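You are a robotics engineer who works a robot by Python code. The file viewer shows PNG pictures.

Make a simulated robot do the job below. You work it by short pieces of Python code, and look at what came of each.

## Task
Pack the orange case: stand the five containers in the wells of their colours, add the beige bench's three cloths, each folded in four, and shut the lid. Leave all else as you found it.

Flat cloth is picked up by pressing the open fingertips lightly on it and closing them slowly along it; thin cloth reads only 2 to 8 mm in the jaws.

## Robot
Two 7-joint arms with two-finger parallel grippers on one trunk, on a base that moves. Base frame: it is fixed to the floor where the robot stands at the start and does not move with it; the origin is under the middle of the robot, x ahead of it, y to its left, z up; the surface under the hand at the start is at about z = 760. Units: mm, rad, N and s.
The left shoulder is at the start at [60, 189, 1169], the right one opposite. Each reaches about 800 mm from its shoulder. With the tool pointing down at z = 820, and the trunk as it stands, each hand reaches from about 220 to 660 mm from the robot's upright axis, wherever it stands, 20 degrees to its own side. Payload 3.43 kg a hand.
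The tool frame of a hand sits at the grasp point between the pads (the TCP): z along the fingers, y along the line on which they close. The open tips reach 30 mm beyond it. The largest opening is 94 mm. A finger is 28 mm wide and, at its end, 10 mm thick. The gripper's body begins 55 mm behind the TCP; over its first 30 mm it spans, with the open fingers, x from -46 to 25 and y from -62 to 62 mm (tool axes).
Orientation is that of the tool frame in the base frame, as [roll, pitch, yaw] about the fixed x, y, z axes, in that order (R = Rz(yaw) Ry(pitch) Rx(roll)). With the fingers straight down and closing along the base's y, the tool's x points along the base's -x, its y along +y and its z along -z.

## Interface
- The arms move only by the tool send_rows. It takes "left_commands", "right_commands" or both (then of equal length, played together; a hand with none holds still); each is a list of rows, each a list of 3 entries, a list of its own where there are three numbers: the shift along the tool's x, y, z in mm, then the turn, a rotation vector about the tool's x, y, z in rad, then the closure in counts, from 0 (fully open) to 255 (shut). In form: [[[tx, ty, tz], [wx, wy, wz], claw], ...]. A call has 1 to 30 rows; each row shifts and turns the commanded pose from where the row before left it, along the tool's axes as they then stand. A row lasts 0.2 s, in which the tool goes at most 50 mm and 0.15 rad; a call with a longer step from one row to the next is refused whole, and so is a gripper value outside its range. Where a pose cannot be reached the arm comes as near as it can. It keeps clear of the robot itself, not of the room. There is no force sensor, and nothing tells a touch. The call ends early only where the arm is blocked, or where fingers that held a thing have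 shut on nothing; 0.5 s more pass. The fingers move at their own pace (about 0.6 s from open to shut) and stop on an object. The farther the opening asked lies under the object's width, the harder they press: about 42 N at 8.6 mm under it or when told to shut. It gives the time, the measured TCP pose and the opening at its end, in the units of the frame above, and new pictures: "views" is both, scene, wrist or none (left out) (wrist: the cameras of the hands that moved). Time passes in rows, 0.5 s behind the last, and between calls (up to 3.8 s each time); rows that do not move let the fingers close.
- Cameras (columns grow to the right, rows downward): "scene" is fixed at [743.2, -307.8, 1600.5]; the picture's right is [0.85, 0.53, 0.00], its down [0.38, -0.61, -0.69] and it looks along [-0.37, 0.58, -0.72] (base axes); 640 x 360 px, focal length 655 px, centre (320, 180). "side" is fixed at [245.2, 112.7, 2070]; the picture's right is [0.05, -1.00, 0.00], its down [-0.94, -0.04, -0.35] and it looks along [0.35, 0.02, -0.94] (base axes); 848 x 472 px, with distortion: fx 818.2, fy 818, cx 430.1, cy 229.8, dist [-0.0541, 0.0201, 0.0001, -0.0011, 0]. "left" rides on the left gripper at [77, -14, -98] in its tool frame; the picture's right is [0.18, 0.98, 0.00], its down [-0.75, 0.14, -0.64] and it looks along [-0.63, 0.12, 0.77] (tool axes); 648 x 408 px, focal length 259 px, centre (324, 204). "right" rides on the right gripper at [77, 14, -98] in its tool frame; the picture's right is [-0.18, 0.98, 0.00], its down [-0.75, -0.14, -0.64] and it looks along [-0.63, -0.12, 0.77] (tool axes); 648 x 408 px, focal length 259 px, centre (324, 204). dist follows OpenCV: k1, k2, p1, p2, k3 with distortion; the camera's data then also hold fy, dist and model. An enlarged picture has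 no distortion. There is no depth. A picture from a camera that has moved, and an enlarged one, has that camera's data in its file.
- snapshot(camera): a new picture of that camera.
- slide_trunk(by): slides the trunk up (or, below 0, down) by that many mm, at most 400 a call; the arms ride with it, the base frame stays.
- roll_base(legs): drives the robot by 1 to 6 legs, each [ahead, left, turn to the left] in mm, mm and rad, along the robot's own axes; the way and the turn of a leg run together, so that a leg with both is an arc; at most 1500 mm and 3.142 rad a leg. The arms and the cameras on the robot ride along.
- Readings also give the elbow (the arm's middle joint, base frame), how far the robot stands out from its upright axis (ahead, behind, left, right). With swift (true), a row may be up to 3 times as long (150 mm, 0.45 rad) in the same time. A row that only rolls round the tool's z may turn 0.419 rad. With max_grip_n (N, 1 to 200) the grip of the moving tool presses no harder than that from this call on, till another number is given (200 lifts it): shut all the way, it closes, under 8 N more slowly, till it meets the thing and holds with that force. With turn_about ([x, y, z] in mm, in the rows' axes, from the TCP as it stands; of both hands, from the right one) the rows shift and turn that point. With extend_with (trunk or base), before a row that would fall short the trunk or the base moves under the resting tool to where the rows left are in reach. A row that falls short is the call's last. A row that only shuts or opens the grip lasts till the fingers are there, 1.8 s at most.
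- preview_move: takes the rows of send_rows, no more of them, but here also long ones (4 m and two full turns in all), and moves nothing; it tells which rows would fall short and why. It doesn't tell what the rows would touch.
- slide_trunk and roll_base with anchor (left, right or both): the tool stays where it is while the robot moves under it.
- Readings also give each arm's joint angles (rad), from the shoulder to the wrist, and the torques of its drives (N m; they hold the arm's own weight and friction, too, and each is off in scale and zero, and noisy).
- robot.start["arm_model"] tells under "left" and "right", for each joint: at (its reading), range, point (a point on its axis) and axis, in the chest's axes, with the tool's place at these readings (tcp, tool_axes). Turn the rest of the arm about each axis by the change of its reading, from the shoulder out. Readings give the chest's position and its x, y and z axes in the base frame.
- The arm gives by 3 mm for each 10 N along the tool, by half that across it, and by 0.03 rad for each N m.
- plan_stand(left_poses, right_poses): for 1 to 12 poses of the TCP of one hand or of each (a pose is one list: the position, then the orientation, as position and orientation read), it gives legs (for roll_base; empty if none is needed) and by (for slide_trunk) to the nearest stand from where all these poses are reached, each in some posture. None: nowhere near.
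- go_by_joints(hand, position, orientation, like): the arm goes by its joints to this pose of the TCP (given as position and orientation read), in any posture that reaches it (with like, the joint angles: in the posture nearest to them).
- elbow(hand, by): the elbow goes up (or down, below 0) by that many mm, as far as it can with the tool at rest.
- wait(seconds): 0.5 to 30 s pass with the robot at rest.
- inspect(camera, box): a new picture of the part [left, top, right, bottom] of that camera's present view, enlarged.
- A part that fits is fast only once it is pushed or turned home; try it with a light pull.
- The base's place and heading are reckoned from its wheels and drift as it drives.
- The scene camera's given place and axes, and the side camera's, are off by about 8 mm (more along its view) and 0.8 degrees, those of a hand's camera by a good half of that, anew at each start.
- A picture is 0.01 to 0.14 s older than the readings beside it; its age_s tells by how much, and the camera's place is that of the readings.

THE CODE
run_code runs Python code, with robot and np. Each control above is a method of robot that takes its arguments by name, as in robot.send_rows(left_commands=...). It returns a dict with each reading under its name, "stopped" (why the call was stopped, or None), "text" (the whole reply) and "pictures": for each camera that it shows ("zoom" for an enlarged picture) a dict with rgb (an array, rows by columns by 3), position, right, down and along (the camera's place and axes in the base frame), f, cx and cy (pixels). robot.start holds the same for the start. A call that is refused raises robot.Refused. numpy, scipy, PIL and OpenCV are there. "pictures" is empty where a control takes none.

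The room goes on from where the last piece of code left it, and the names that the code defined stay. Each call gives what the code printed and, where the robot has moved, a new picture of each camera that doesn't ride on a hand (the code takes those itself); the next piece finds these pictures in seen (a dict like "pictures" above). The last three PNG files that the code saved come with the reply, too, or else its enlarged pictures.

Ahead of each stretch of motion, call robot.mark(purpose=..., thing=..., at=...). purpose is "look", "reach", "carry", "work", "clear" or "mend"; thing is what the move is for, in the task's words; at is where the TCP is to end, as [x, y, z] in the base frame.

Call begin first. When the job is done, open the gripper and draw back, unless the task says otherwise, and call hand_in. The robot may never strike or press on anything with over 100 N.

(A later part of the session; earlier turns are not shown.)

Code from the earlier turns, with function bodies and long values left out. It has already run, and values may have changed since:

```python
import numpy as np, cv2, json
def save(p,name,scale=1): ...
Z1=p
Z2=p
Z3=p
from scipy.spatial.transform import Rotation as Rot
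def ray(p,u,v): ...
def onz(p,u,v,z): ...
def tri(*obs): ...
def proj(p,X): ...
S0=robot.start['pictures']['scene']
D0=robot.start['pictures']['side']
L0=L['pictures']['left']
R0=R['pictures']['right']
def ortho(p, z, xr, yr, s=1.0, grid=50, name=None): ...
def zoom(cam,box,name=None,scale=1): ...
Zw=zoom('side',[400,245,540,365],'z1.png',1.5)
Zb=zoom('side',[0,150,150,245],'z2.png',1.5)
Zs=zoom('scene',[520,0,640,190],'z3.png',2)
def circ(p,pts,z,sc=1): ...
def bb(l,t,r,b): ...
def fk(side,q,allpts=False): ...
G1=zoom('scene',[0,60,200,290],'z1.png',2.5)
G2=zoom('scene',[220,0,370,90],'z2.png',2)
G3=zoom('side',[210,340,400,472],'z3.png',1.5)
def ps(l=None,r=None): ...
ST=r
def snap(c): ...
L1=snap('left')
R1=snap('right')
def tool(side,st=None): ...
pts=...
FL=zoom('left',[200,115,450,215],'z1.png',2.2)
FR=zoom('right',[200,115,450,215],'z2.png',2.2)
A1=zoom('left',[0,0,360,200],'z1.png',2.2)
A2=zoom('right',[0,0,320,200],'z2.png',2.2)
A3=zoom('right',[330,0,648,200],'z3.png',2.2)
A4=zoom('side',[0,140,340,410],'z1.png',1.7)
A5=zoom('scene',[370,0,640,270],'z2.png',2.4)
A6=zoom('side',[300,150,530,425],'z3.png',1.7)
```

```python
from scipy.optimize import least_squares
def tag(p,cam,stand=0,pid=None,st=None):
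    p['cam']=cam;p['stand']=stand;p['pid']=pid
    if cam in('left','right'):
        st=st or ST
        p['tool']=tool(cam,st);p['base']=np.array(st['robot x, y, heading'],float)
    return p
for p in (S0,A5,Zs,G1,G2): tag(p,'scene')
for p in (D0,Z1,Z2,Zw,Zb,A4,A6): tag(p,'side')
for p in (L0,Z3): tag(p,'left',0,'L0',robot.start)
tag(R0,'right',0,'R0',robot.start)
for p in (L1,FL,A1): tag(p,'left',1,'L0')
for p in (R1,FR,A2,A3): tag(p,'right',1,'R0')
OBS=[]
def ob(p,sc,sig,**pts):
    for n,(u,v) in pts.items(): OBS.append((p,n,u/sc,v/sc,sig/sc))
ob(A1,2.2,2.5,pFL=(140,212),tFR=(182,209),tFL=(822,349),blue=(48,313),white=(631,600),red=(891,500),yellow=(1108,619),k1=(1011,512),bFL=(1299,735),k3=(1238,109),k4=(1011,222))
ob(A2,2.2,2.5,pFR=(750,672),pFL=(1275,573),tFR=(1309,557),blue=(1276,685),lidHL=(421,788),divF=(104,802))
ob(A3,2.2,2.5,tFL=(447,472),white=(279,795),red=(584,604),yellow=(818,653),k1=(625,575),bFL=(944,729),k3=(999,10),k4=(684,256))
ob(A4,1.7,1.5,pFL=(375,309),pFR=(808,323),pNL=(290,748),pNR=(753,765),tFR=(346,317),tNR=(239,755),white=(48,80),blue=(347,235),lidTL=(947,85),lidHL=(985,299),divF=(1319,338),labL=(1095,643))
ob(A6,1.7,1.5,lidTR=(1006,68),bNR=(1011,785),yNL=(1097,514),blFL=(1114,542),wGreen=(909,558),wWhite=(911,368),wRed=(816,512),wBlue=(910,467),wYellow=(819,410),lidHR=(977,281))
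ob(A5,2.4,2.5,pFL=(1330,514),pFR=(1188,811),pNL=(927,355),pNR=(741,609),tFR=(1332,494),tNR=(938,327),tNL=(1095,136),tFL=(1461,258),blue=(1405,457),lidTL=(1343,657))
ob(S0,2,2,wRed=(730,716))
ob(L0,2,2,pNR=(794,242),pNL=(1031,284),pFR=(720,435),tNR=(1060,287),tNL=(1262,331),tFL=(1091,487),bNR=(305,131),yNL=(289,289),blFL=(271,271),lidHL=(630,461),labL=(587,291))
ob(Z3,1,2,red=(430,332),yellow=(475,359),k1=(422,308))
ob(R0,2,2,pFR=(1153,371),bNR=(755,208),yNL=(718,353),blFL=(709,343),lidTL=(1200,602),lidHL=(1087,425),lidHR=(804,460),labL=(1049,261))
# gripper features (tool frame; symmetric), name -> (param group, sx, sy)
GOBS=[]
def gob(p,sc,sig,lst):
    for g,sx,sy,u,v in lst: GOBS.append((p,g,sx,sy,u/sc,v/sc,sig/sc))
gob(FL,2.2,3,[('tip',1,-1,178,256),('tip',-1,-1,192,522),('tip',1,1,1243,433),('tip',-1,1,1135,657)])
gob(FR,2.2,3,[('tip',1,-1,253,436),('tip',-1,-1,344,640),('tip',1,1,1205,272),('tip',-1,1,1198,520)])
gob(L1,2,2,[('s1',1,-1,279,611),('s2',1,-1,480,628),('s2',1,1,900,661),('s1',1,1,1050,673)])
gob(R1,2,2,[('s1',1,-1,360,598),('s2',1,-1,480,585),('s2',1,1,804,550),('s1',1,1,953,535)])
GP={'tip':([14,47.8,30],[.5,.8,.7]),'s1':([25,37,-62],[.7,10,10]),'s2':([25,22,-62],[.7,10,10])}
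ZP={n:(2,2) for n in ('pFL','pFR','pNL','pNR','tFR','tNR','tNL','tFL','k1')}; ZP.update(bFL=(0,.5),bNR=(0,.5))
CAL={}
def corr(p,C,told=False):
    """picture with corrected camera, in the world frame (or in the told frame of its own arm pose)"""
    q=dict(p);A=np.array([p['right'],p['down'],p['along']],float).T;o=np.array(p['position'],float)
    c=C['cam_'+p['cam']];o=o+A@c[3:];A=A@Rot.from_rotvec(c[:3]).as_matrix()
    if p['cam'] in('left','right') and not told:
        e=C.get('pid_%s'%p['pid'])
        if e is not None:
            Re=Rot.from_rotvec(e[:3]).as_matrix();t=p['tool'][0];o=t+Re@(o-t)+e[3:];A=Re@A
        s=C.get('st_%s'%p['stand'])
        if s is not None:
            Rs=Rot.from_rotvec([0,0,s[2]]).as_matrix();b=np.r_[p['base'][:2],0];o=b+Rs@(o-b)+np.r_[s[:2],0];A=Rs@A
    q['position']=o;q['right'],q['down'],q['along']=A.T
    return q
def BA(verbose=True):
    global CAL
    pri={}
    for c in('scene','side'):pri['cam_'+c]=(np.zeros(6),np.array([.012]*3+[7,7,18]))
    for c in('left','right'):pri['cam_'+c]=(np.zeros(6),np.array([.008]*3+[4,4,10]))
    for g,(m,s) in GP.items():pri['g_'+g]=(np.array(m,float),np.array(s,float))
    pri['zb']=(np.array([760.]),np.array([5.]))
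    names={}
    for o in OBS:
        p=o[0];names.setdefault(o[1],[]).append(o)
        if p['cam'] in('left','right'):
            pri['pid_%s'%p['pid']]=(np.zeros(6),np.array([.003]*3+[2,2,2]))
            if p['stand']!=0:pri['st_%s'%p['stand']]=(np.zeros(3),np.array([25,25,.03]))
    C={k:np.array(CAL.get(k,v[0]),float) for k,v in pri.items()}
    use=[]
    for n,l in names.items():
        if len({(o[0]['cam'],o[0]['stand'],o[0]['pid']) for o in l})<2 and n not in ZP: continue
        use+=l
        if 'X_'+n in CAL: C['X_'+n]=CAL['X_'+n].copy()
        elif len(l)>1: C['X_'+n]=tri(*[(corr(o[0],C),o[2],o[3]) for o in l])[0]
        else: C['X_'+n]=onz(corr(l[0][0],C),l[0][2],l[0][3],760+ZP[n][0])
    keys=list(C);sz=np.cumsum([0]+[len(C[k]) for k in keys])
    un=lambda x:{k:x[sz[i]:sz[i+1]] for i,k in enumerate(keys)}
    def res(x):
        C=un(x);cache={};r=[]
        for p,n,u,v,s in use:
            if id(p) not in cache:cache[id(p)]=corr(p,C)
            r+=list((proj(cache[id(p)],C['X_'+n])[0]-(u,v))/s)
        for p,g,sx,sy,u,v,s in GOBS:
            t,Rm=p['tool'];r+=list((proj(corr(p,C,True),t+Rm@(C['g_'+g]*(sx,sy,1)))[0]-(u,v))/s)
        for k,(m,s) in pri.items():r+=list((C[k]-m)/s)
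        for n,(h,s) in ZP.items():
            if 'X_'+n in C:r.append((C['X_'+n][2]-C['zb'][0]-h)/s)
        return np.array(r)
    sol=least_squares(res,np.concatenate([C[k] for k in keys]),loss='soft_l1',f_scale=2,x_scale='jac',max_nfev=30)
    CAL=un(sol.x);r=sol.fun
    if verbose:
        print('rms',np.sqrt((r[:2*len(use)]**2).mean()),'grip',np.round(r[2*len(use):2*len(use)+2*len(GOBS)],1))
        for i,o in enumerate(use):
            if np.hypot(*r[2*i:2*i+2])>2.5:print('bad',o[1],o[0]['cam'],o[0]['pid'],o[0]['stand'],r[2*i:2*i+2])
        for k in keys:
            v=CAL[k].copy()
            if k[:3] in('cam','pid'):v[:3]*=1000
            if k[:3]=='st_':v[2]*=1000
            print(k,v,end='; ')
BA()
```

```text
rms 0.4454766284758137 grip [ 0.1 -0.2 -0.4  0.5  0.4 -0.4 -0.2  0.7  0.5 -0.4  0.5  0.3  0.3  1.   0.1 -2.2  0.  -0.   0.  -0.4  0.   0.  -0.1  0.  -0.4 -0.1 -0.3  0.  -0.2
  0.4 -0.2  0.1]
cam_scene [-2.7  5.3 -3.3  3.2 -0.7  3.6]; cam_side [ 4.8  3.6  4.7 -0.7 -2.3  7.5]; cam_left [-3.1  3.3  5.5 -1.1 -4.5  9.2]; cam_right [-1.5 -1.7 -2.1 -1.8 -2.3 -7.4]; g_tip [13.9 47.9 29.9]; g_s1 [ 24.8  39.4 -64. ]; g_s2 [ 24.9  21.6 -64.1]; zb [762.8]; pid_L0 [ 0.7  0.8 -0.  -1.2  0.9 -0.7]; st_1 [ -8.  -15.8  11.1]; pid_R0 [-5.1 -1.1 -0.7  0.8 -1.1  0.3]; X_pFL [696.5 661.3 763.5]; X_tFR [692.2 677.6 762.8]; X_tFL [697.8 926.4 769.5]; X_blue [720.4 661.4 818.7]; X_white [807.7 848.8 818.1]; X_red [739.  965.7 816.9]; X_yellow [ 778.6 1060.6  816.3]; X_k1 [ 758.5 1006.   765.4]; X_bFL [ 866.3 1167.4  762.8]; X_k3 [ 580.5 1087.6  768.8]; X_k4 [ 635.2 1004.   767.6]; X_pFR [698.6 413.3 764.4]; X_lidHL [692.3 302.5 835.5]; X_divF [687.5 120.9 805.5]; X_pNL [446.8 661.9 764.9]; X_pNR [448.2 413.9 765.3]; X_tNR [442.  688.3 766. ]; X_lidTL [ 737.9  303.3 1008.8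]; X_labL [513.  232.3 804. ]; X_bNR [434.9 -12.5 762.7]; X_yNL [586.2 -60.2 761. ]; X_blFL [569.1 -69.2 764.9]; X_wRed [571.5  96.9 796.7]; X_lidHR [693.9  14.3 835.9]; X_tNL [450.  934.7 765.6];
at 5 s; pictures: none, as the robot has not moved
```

```python
from scipy.interpolate import CubicSpline, PchipInterpolator
from scipy.spatial.transform import Slerp
RD0=np.diag([-1.,1,-1])
def Rd(yaw=0,tilt=0,roll=0):
    return Rot.from_euler('z',yaw,degrees=True).as_matrix()@RD0@Rot.from_euler('y',-tilt,degrees=True).as_matrix()@Rot.from_euler('x',roll,degrees=True).as_matrix()
def claw(w): return float(np.clip(255*(1-w/94.),0,255))
STAND=1
def w2t(X,stand=None):
    s=CAL.get('st_%s'%(STAND if stand is None else stand),np.zeros(3));b=np.r_[ST['robot x, y, heading'][:2],0]
    return b+Rot.from_rotvec([0,0,-s[2]]).as_matrix()@(np.array(X,float)-b-np.r_[s[:2],0])
def t2w(X,stand=None):
    s=CAL.get('st_%s'%(STAND if stand is None else stand),np.zeros(3));b=np.r_[ST['robot x, y, heading'][:2],0]
    return b+Rot.from_rotvec([0,0,s[2]]).as_matrix()@(np.array(X,float)-b)+np.r_[s[:2],0]
CMD={s:tool(s) for s in('left','right')}; CW={'left':94.,'right':94.}
def resync(*sides):
    for s in sides or ('left','right'): CMD[s]=tool(s)
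def curve(side,pts,R=None,w=None,rspan=(0,1),wspan=(0,.7),start=None):
    """dense smooth path from the commanded pose by way of pts (corners rounded) -> function of s"""
    p0,R0,w0=start or (CMD[side][0],CMD[side][1],CW[side])
    P=np.array([p0]+[np.array(p,float) for p in pts])
    for _ in range(4):
        if len(P)<3:break
        Q=[P[0]]
        for i in range(len(P)-1):
            if i>0:Q.append(.75*P[i]+.25*P[i+1])
            if i<len(P)-2:Q.append(.25*P[i]+.75*P[i+1])
        Q.append(P[-1]);P=np.array(Q)
    d=np.r_[0,np.cumsum(np.linalg.norm(np.diff(P,axis=0),axis=1)+1e-9)];d/=d[-1]
    R1=R0 if R is None else R;rv=Rot.from_matrix(R0.T@R1).as_rotvec();w1=w0 if w is None else w
    def f(s):
        a=np.clip((s-rspan[0])/(rspan[1]-rspan[0]),0,1);b=np.clip((s-wspan[0])/(wspan[1]-wspan[0]),0,1)
        return np.array([np.interp(s,d,P[:,k]) for k in range(3)]),R0@Rot.from_rotvec(rv*a).as_matrix(),w0+(w1-w0)*b
    return f
def ease(t,a=.25,b=.3):
    tt=np.linspace(0,1,401);v=np.minimum(1,np.minimum(tt/a+.15 if a else 1,(1-tt)/b+.1 if b else 1))*np.ones_like(tt)
    c=np.r_[0,np.cumsum((v[1:]+v[:-1])/2)];return np.interp(t,tt,c/c[-1])
def sample(fs,v=40,wmax=.14,nmin=1,a=.25,b=.3):
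    for n in range(nmin,200):
        ss=ease(np.arange(n+1)/n,a,b);out={k:[f(s) for s in ss] for k,f in fs.items()}
        if all(np.linalg.norm(l[i+1][0]-l[i][0])<=v and Rot.from_matrix(l[i][1].T@l[i+1][1]).magnitude()<=wmax for l in out.values() for i in range(n)):
            return {k:l[1:] for k,l in out.items()}
def torows(side,seq):
    p,Rm=CMD[side];rows=[]
    for q,Q,w in seq:
        rows.append([[float(x) for x in Rm.T@(q-p)],[float(x) for x in Rot.from_matrix(Rm.T@Q).as_rotvec()],int(round(claw(w)))]);p,Rm=q,Q
    return rows
def show(sides=('left','right')):
    for s in sides:
        t,Rm=tool(s)
        print(s,t,'err',t-CMD[s][0],'rot',Rot.from_matrix(Rm@CMD[s][1].T).as_rotvec()*1000,'w',ST[s+'_grip_width'],'q',ST[s+'_joint angles'],'tq',ST[s+'_joint torques'])
    print('t',ST['time_s'],'chest',ST['chest position'],'stopped',ST['stopped'])
def preview(seqs):
    n=max(len(l) for l in seqs.values());idx=sorted(set(np.linspace(0,n-1,min(n,30)).round().astype(int)))
    print(n,'rows:',robot.preview_move(**{s+'_commands':torows(s,[l[min(i,len(l)-1)] for i in idx]) for s,l in seqs.items()})['text'])
def play(seqs,**kw):
    global ST
    n=max(len(l) for l in seqs.values());seqs={s:l+[l[-1]]*(n-len(l)) for s,l in seqs.items()}
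    for i in range(0,n,30):
        ST=robot.send_rows(**{s+'_commands':torows(s,l[i:i+30]) for s,l in seqs.items()},**kw)
        for s,l in seqs.items():
            e=l[i:i+30][-1];CMD[s]=(e[0],e[1]);CW[s]=e[2]
        if ST['stopped']:
            print('STOPPED',ST['text']);show(seqs.keys());raise RuntimeError('stopped')
    show(seqs.keys());return ST
PID=[0]
def hsnap(side,box=None,name=None,scale=2):
    p=snap(side) if box is None else zoom(side,box)
    tag(p,side,STAND,'%s%.1f'%(side[0],ST['time_s']))
    if name: save(p,name,scale)
    return p
def cc(p): return corr(p,CAL,True)
def mark(purpose,thing,at): robot.mark(purpose=purpose,thing=thing,at=[round(float(x),1) for x in at])
Wt=w2t(CAL['X_white']);Yt=w2t(CAL['X_yellow']);print(Wt,Yt)
def grasp_tcp(top,Rm,depth=16): return np.array(top)+(0,0,-depth/2)-Rm[:,2]*(30-depth/2)
RW=Rd(0,10);RY=Rd(-90)
gw=grasp_tcp(Wt,RW);gy=grasp_tcp(Yt,RY);print(gw,gy)
sq=sample({'right':curve('right',[gw+(-25,-5,150),gw+(-8,0,55)],RW,62),'left':curve('left',[gy+(-10,0,150),gy+(0,0,55)],RY,52)})
preview({k:l+[(g,l[-1][1],l[-1][2])] for (k,l),g in zip(sq.items(),(gw,gy))})
print('wrist front',onz(G3,400/1.5,112/1.5,1351),onz(G3,565/1.5,85/1.5,1351))
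```

```text
[815.6 858.2 818.1] [ 788.9 1070.4  816.3]
[811.8 858.2 831.8] [ 788.9 1070.4  830.3]
16 rows: every row is in reach
wrist front [ 383.2  269.9 1351. ] [ 389.  243. 1351.]
at 5 s; pictures: scene, side
```

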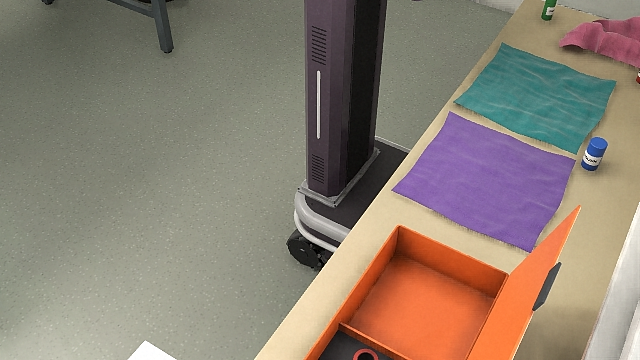

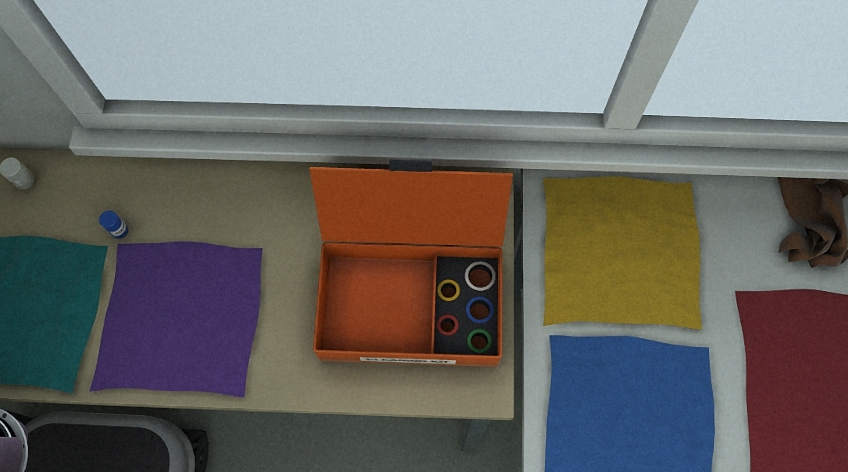

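```python
mark('reach','the white and yellow containers',gw)
play(sq)
L2=hsnap('left',name='l.png');R2=hsnap('right',name='r.png')
print(proj(cc(L2),Yt)*2,proj(cc(R2),Wt)*2)
```

```text
right [803.3 858.6 887.3] err [-0.5  0.4  0.5] rot [ 1.6  3.5 -3.3] w 60.9 q [-0.391, 0.962, 0.271, 1.237, -0.127, 0.515, 0.492] tq [0.04, -21.93, -11.07, -3.67, 0.0, -0.09, -0.03]
left [ 788.5 1071.5  886. ] err [-0.4  1.1  0.7] rot [-3.   1.6  2.2] w 51.9 q [0.047, 0.897, 0.305, 1.321, 0.003, 0.618, -1.611] tq [0.44, -13.35, -8.79, -2.66, -0.08, 0.09, -0.04]
t 9.0 chest [258.2, 865.7, 1168.9] stopped None
[[651.3 279. ]] [[655.4 280.1]]
at 9 s; pictures: scene, side, l.png, r.png
```

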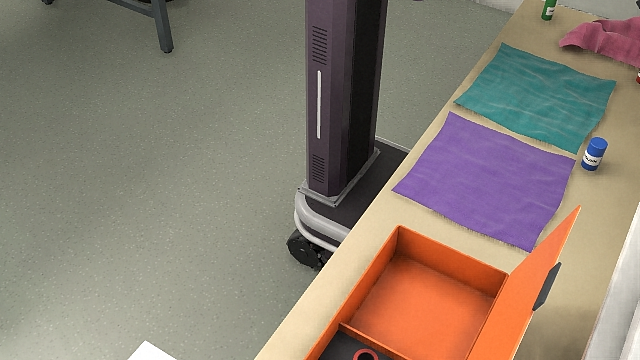

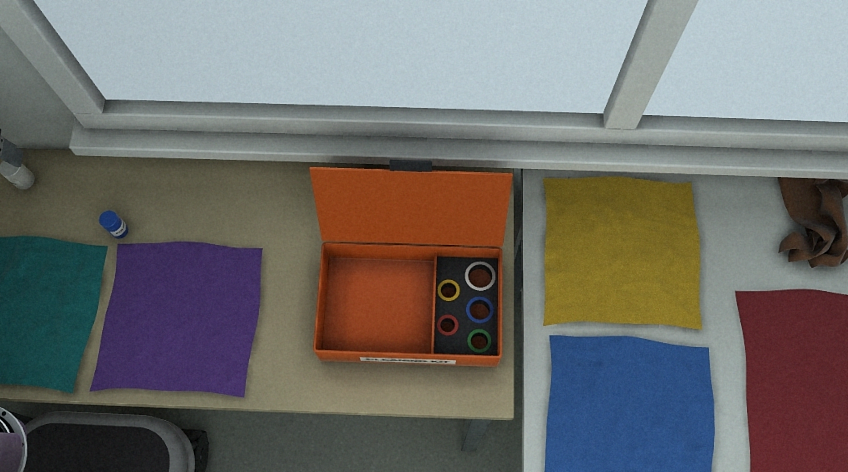

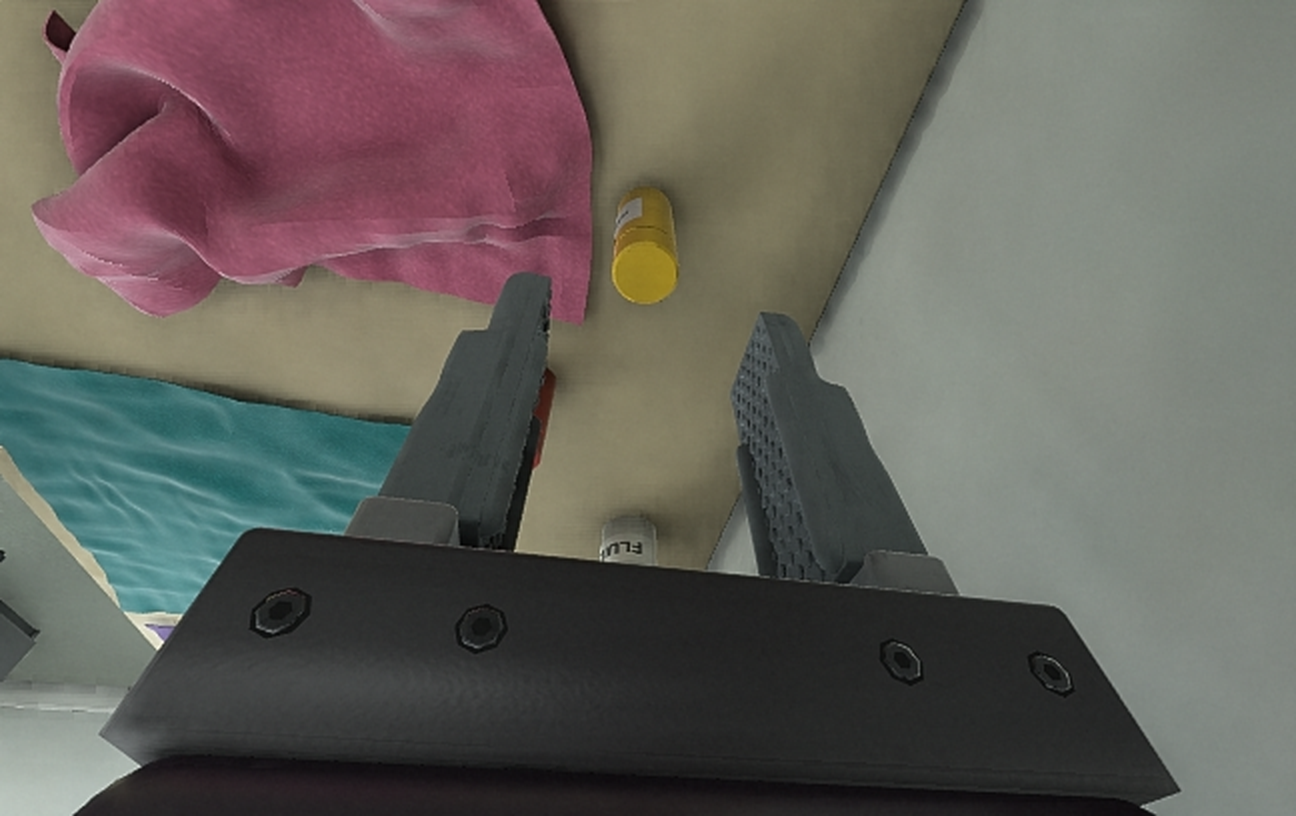

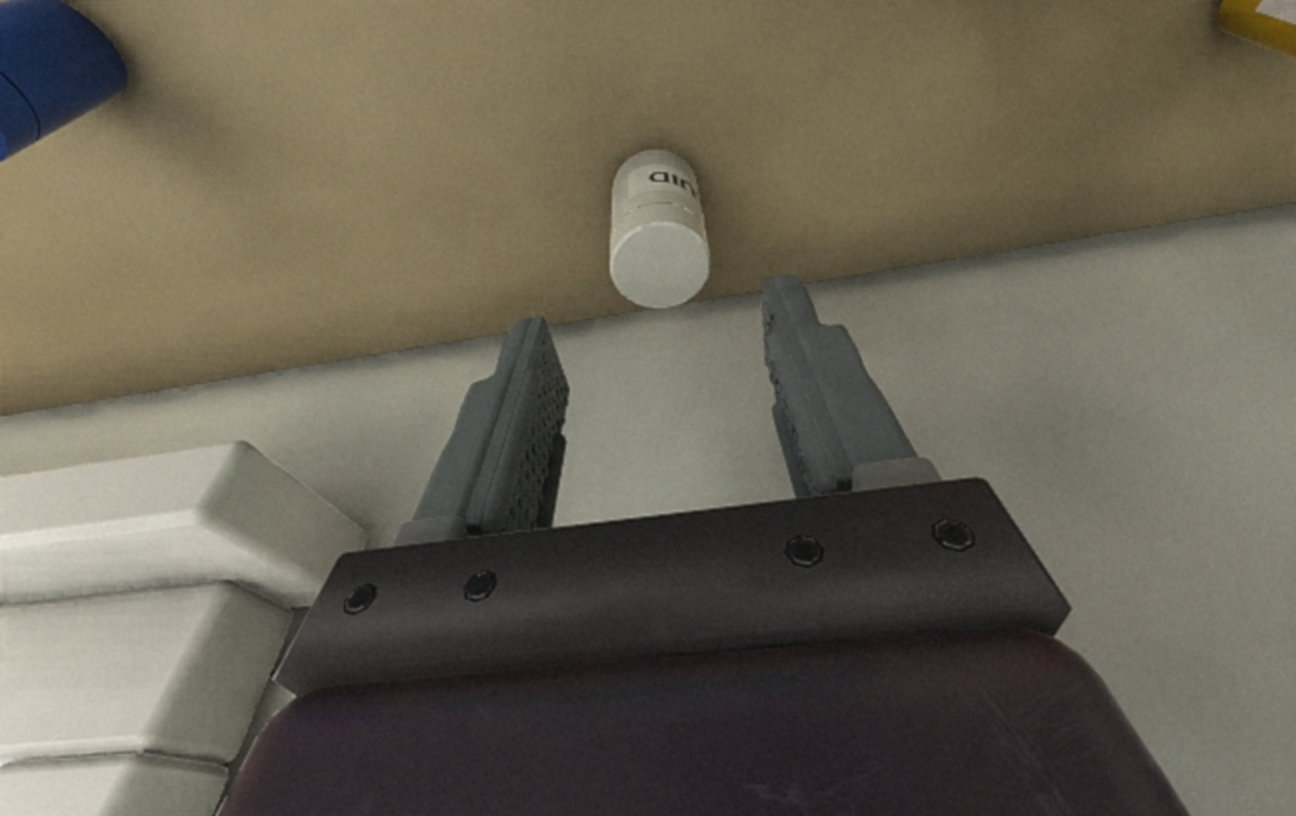

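```python
L2z=hsnap('left',[250,75,400,185],'l.png',2);R2z=hsnap('right',[255,65,405,175],'r.png',2)
```

```text
at 9 s; pictures: l.png, r.png
```

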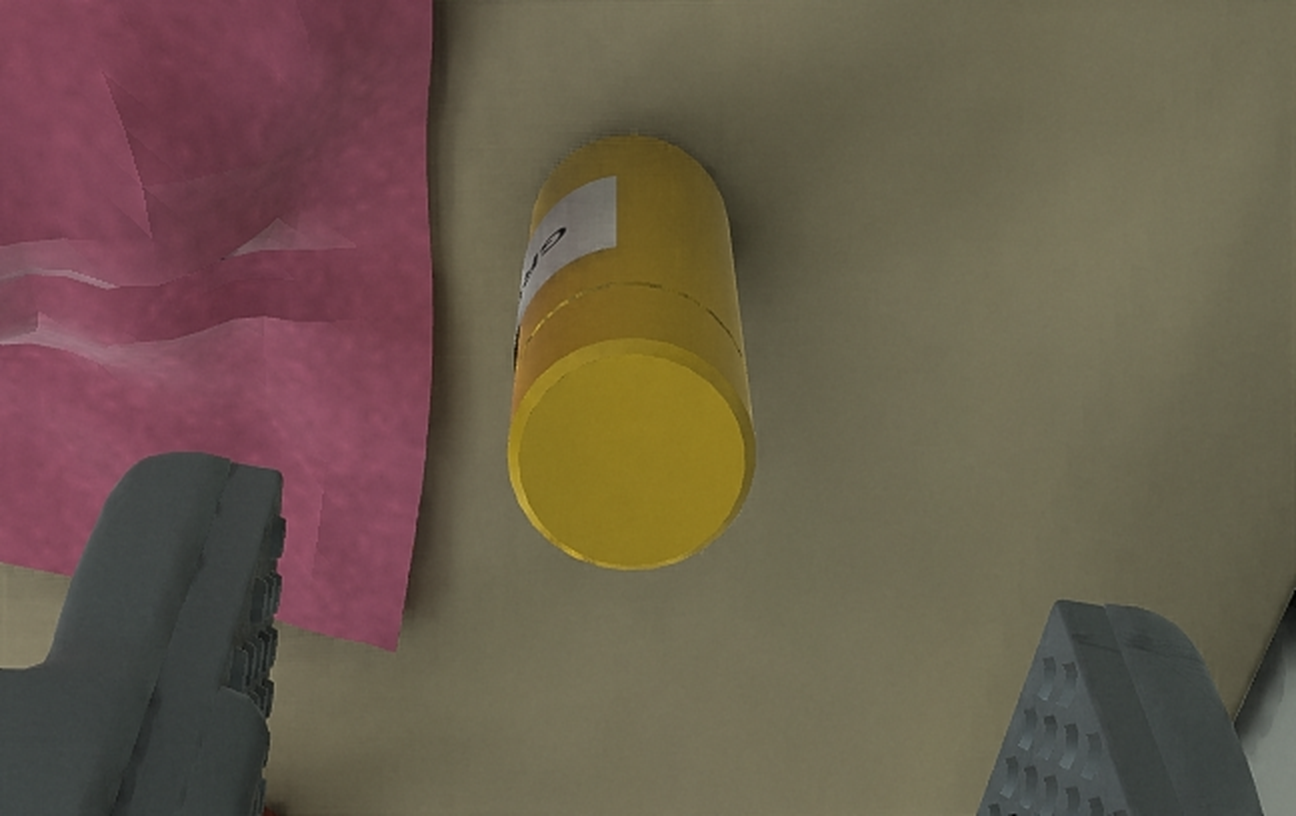

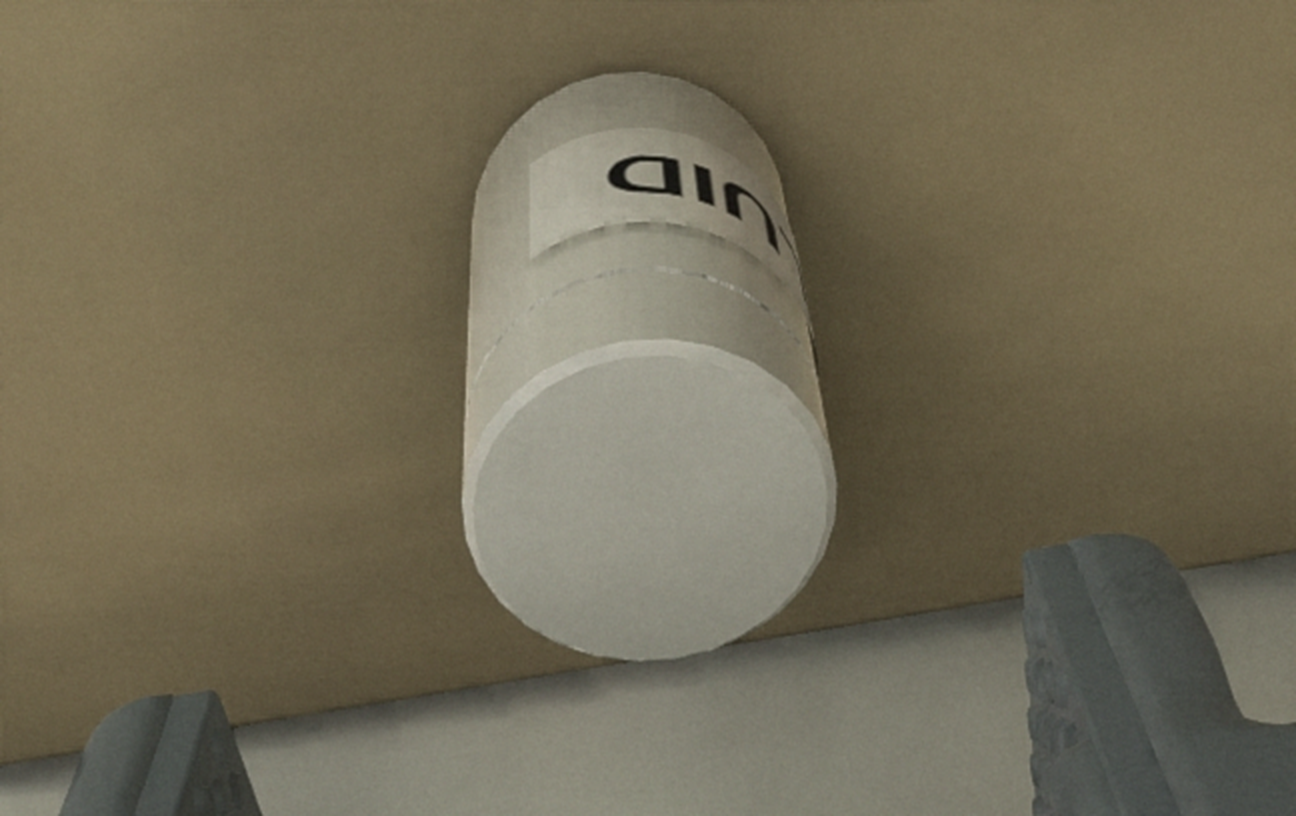

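```python
def circD(p,pts,D,sc=2,z0=800):
    q=cc(p);c,d=circ(q,pts,z0,sc);z=q['position'][2]-(q['position'][2]-z0)*D/d
    c,d=circ(q,pts,z,sc);return np.r_[c,z]
ytop=[(508,455),(545,372),(630,338),(715,368),(756,452),(722,535),(635,571),(545,540)]
ybot=[(545,182),(580,148),(632,133),(685,150),(718,183)]
wtop=[(462,500),(510,400),(650,339),(780,380),(837,490),(790,600),(650,661),(520,620)]
wbot=[(480,178),(530,108),(630,71),(710,93),(770,155)]
print('yellow',circD(L2z,ytop,22),circ(cc(L2z),ytop,816,2),circ(cc(L2z),ybot,762.5,2))
print('white',circD(R2z,wtop,36),circ(cc(R2z),wtop,817,2),circ(cc(R2z),wbot,762.5,2))
ob(L2z,2,3,yellow=(631,459),k1=(397,652)); ob(R2z,2,3,white=(649,505))
ob(L2,2,2,k3=(52,11))
BA()
```

```text
yellow [ 786.8 1071.7  816. ] (array([ 786.8, 1071.7]), np.float64(21.993602035196794)) (array([ 786.8, 1072. ]), np.float64(22.08082776142623))
white [812.5 860.7 815.9] (array([811.7, 860.8]), np.float64(35.754018201804335)) (array([811.9, 860.9]), np.float64(35.641865934780064))
rms 0.4611533093036084 grip [ 0.1 -0.2 -0.5  0.5  0.3 -0.4 -0.2  0.7  0.5 -0.5  0.4  0.3  0.3  1.   0.1 -2.2  0.  -0.1  0.1 -0.4  0.1  0.1 -0.   0.1 -0.4 -0.1 -0.2  0.  -0.2
  0.4 -0.2  0.1]
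cam_scene [-1.9  4.8 -2.5  3.  -0.5  6.1]; cam_side [ 3.4  3.3  5.  -1.4 -2.3  9.3]; cam_left [-1.2  3.2  5.6 -1.1 -4.3  9.7]; cam_right [ 0.  -1.3 -2.4 -1.9 -2.1 -6.8]; g_tip [13.8 47.8 30. ]; g_s1 [ 24.8  39.1 -63.8]; g_s2 [ 24.9  21.4 -63.9]; zb [762.1]; pid_L0 [ 1.5  1.1 -0.3 -2.   1.7 -1.1]; st_1 [ -8.  -16.1  10.2]; pid_R0 [-4.6 -0.8 -0.5 -0.2 -0.4 -0.4]; pid_l9.0 [ 0.2  0.7  0.5 -0.1 -0.4 -0. ]; pid_r9.0 [-0.2 -0.3 -0.   1.9 -1.2  1.3]; X_pFL [694.8 661.8 762.7]; X_tFR [690.4 678.1 762. ]; X_tFL [696.4 926.6 768.6]; X_blue [718.7 661.8 817.8]; X_white [805.9 849.1 816.9]; X_red [737.7 965.9 815.8]; X_yellow [ 776.6 1060.5  815.6]; X_k1 [ 757.3 1005.8  764.9]; X_bFL [ 864.7 1167.3  762.1]; X_k3 [ 579.5 1088.8  766.3]; X_k4 [ 633.9 1004.3  766.5]; X_pFR [696.9 414.1 763.4]; X_lidHL [690.7 303.4 834.3]; X_divF [685.9 122.  804.1]; X_pNL [445.3 662.6 764.3]; X_pNR [446.7 414.7 764.6]; X_tNR [440.6 688.9 765.4]; X_lidTL [ 736.4  304.1 1007.5]; X_labL [511.5 233.3 803. ]; X_bNR [433.3 -11.3 762. ]; X_yNL [584.4 -59.  759.9]; X_blFL [567.4 -67.9 763.9]; X_wRed [569.9  98.  795.8]; X_lidHR [692.2  15.4 834.6]; X_tNL [448.6 935.3 764.9];
at 9 s; pictures: none, as the robot has not moved
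```

```python
Wt=np.array([812,860.6,817.]);Yt=np.array([787,1071.2,816.7])
gw=grasp_tcp(Wt,RW);gy=grasp_tcp(Yt,RY)
mark('reach','the white and yellow containers',gw)
sq=sample({'right':curve('right',[gw+(0,0,28),gw],RW,54,wspan=(.5,1)),'left':curve('left',[gy+(0,0,28),gy],RY,42,wspan=(.5,1))},v=18)
for s in sq: sq[s]+=[sq[s][-1]]+[(sq[s][-1][0],sq[s][-1][1],0.)]
play(sq,max_grip_n=15)
L3=hsnap('left',[250,95,400,205],'l.png',2);R3=hsnap('right',[255,95,405,205],'r.png',2)
```

```text
right [806.9 861.5 831.2] err [-1.3  0.9  0.5] rot [-1.6 -0.5 -3.9] w 34.2 q [-0.396, 1.115, 0.276, 1.127, -0.154, 0.466, 0.522] tq [0.05, -22.76, -10.92, -3.44, 0.03, -0.15, -0.06]
left [ 787.  1071.4  832.1] err [0.  0.2 1.4] rot [-2.   3.6  2.2] w 21.0 q [0.047, 1.026, 0.326, 1.243, 0.002, 0.546, -1.607] tq [0.38, -13.95, -8.79, -2.51, -0.03, 0.17, -0.07]
t 12.3 chest [258.4, 865.8, 1168.9] stopped None
at 12 s; pictures: scene, side, l.png, r.png
```

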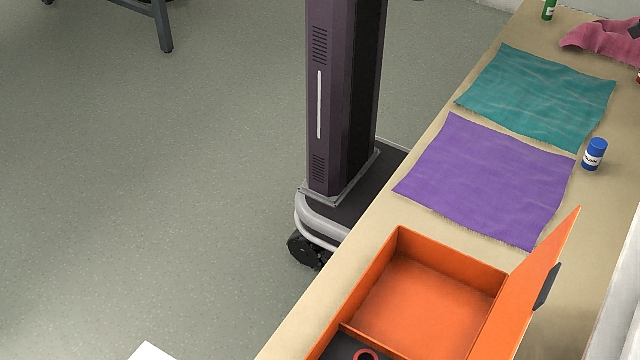

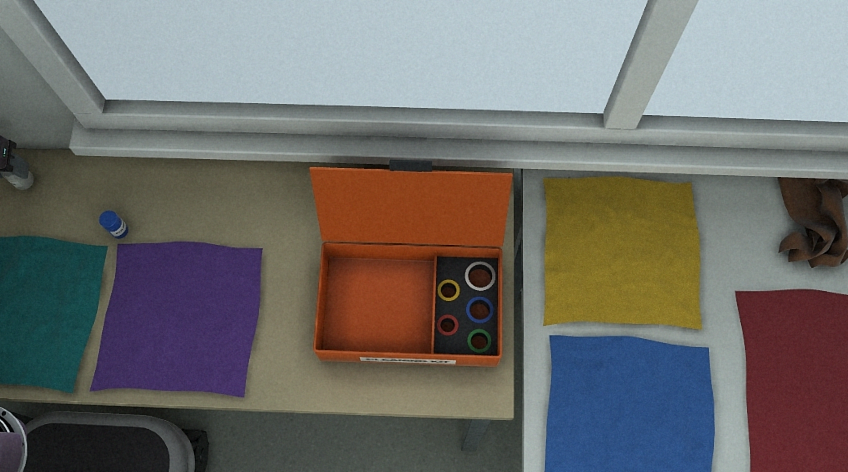

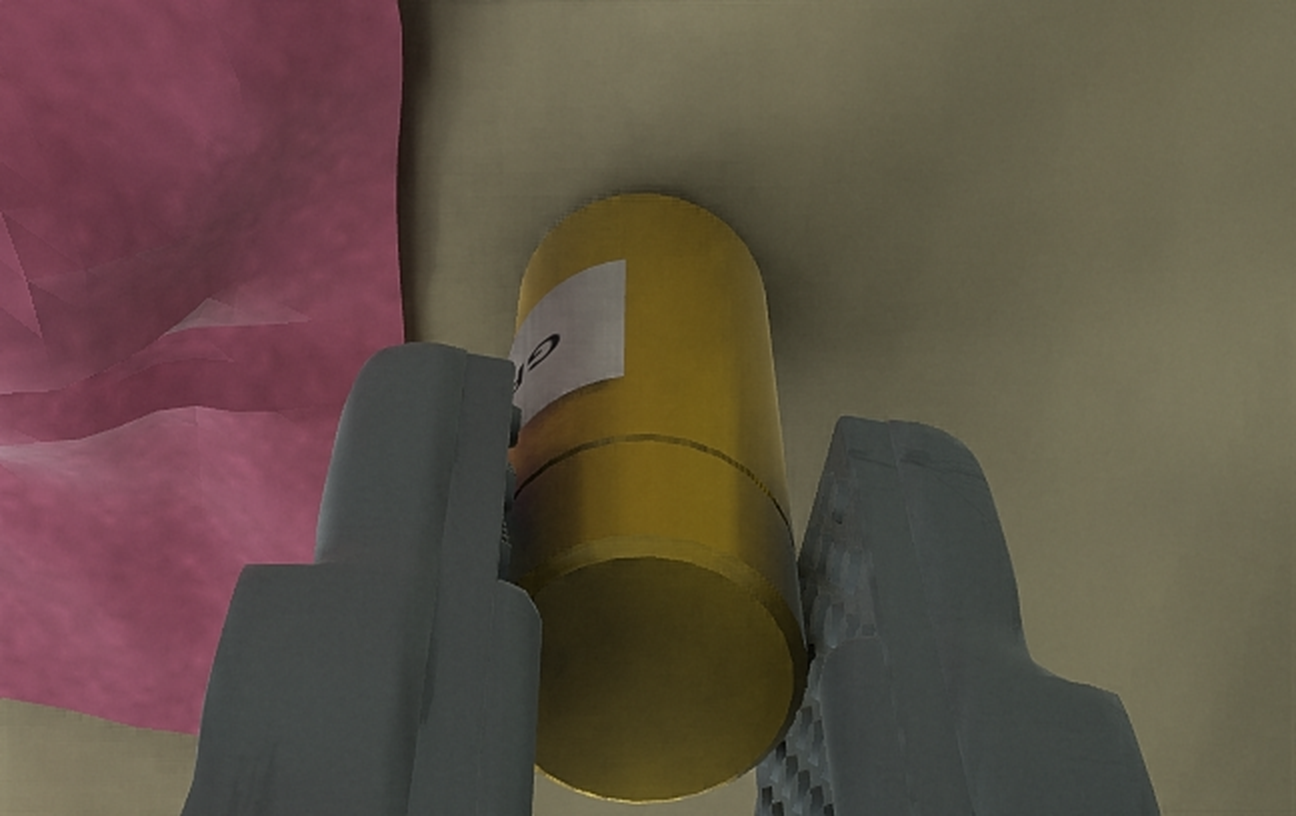

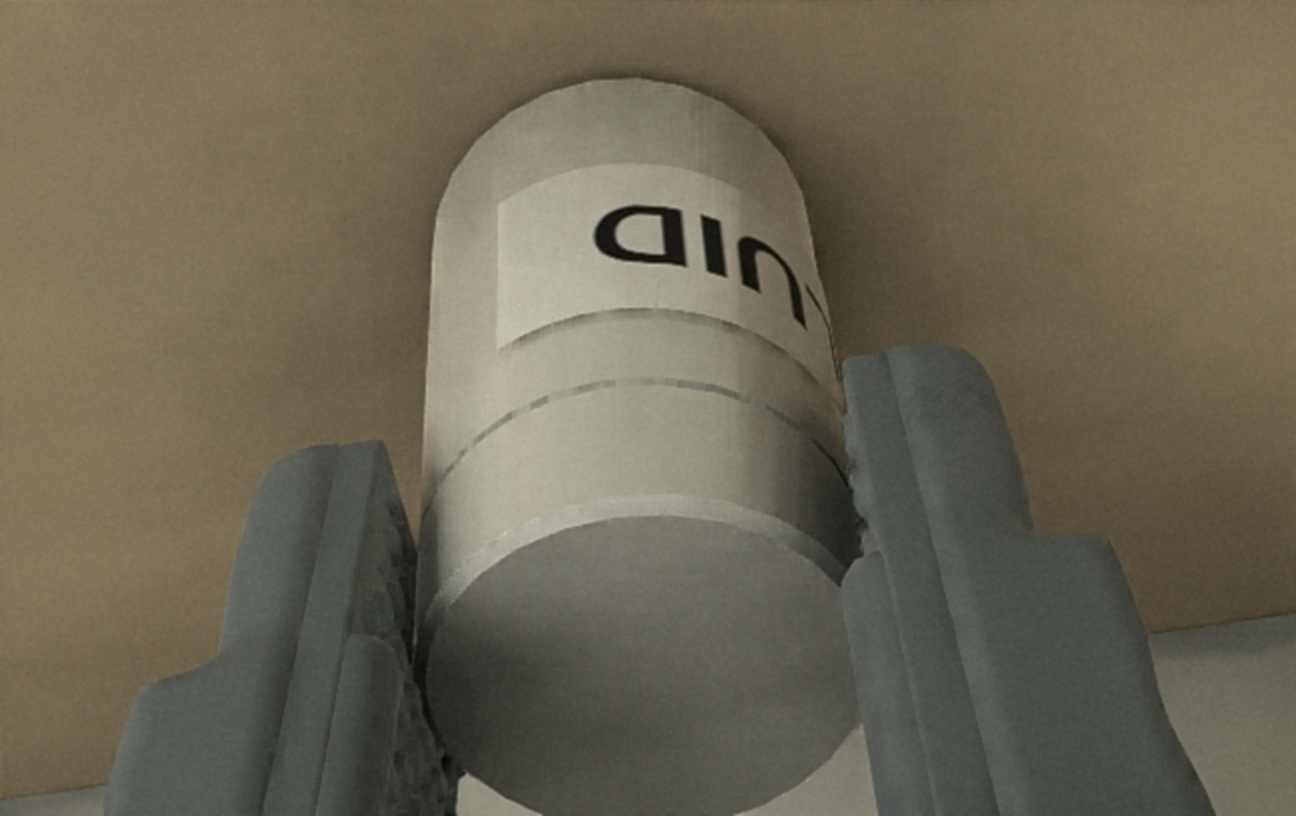

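```python
HELD={}
def held(side,p,arc,D,zb=763.,sc=2):
    q=cc(p);P=np.array([onz(q,u/sc,v/sc,zb)[:2] for u,v in arc])
    c=least_squares(lambda c:np.linalg.norm(P-c,axis=1)-D/2,circ(q,arc,zb,sc)[0]).x
    t,Rm=p['tool'];HELD[side]=(Rm.T@(np.r_[c,zb-1]-t),Rm.T@np.array([0,0,1.]));print(side,c,circ(q,arc,zb,sc)[1],HELD[side][0],HELD[side][1]*100)
held('left',L3,[(528,268),(570,216),(645,192),(712,212),(755,262)],22)
held('right',R3,[(440,205),(500,118),(625,77),(730,105),(795,175)],36)
print('wheel',onz(corr(D0,CAL),208,440,100),onz(corr(D0,CAL),195,450,190),onz(corr(D0,CAL),110,411,190))
bx,by,_=ST['robot x, y, heading']
tr=np.array([bx+360,by-255,945]);tl=np.array([bx+370,by+20,945])
RWp=Rd(-90,10)
sq=sample({'right':curve('right',[gw+(0,0,70),gw+(-60,-20,115),tr],RWp,rspan=(.22,1)),'left':curve('left',[gy+(0,0,70),gy+(-40,-20,115),tl])})
preview(sq)
```

```text
left [ 785.9 1071.8] 21.211862933381454 [ 0.6 -0.8 70.1] [  -0.2   -0.4 -100. ]
right [810.5 861.6] 34.44225035433497 [ 8.5  0.2 68.8] [-17.4  -0.2 -98.5]
wheel [443.1 641.7 100. ] [411.1 643.8 190. ] [487.8 850.2 190. ]
19 rows: every row is in reach
at 12 s; pictures: scene, side
```

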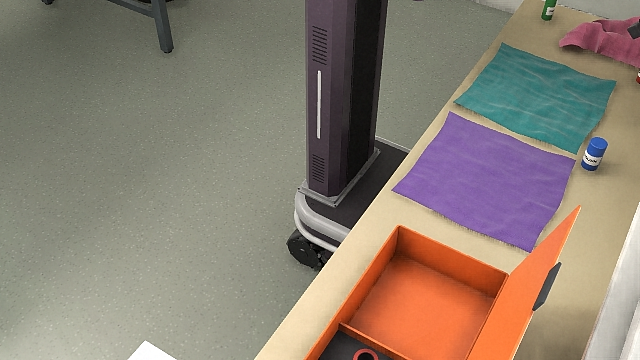

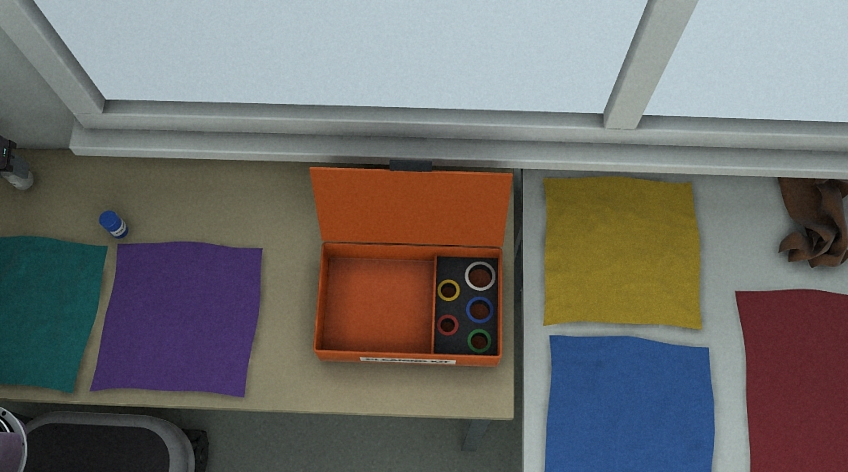

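```python
def roll(dx,dy,dth=0.,**kw):
    global ST,STAND,NST
    b0=np.array(ST['robot x, y, heading']);old={s:tool(s) for s in CMD}
    s0=CAL.get('st_%s'%STAND,np.zeros(3)).copy()
    ST=robot.roll_base(legs=[[float(dx),float(dy),float(dth)]],**kw);STAND+=1
    b1=np.array(ST['robot x, y, heading'])
    CAL['st_%s'%STAND]=s0
    resync();print('base',b1,'stopped',ST['stopped'],'t',ST['time_s'])
mark('carry','the white and yellow containers',tr)
play(sq)
mark('carry','the white and yellow containers',[603,65,945])
roll(0,-530)
show()
R4=hsnap('right',name='r.png');L4=hsnap('left',name='l.png')
```

```text
right [609.9 610.  945.2] err [-1.2 -0.4  0.2] rot [ 0.5 -1.6 -1.5] w 34.2 q [0.091, 0.18, 0.749, 1.887, -0.529, 0.351, 1.974] tq [-0.04, -12.3, -8.88, -2.28, -0.02, 0.07, -0.03]
left [621.1 886.4 946.4] err [0.  1.  1.4] rot [-0.   3.6  1.2] w 21.0 q [-0.492, 0.408, 0.485, 1.847, 0.003, 0.405, -1.072] tq [0.72, -9.58, -7.25, -2.07, -0.01, 0.0, -0.07]
t 17.1 chest [256.6, 864.3, 1168.9] stopped None
base [250.8 335.1  -0. ] stopped None t 20.6
left [618.7 357.  946.6] err [0. 0. 0.] rot [0. 0. 0.] w 21.0 q [-0.492, 0.408, 0.485, 1.847, 0.003, 0.405, -1.07] tq [0.36, -9.38, -7.48, -2.17, -0.04, 0.11, -0.06]
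right [607.1  80.9 945. ] err [0. 0. 0.] rot [0. 0. 0.] w 34.2 q [0.091, 0.18, 0.749, 1.887, -0.529, 0.351, 1.974] tq [-0.25, -12.86, -8.84, -2.15, -0.05, 0.04, -0.01]
t 20.6 chest [254.4, 335.9, 1168.9] stopped None
at 21 s; pictures: scene, side, r.png, l.png
```

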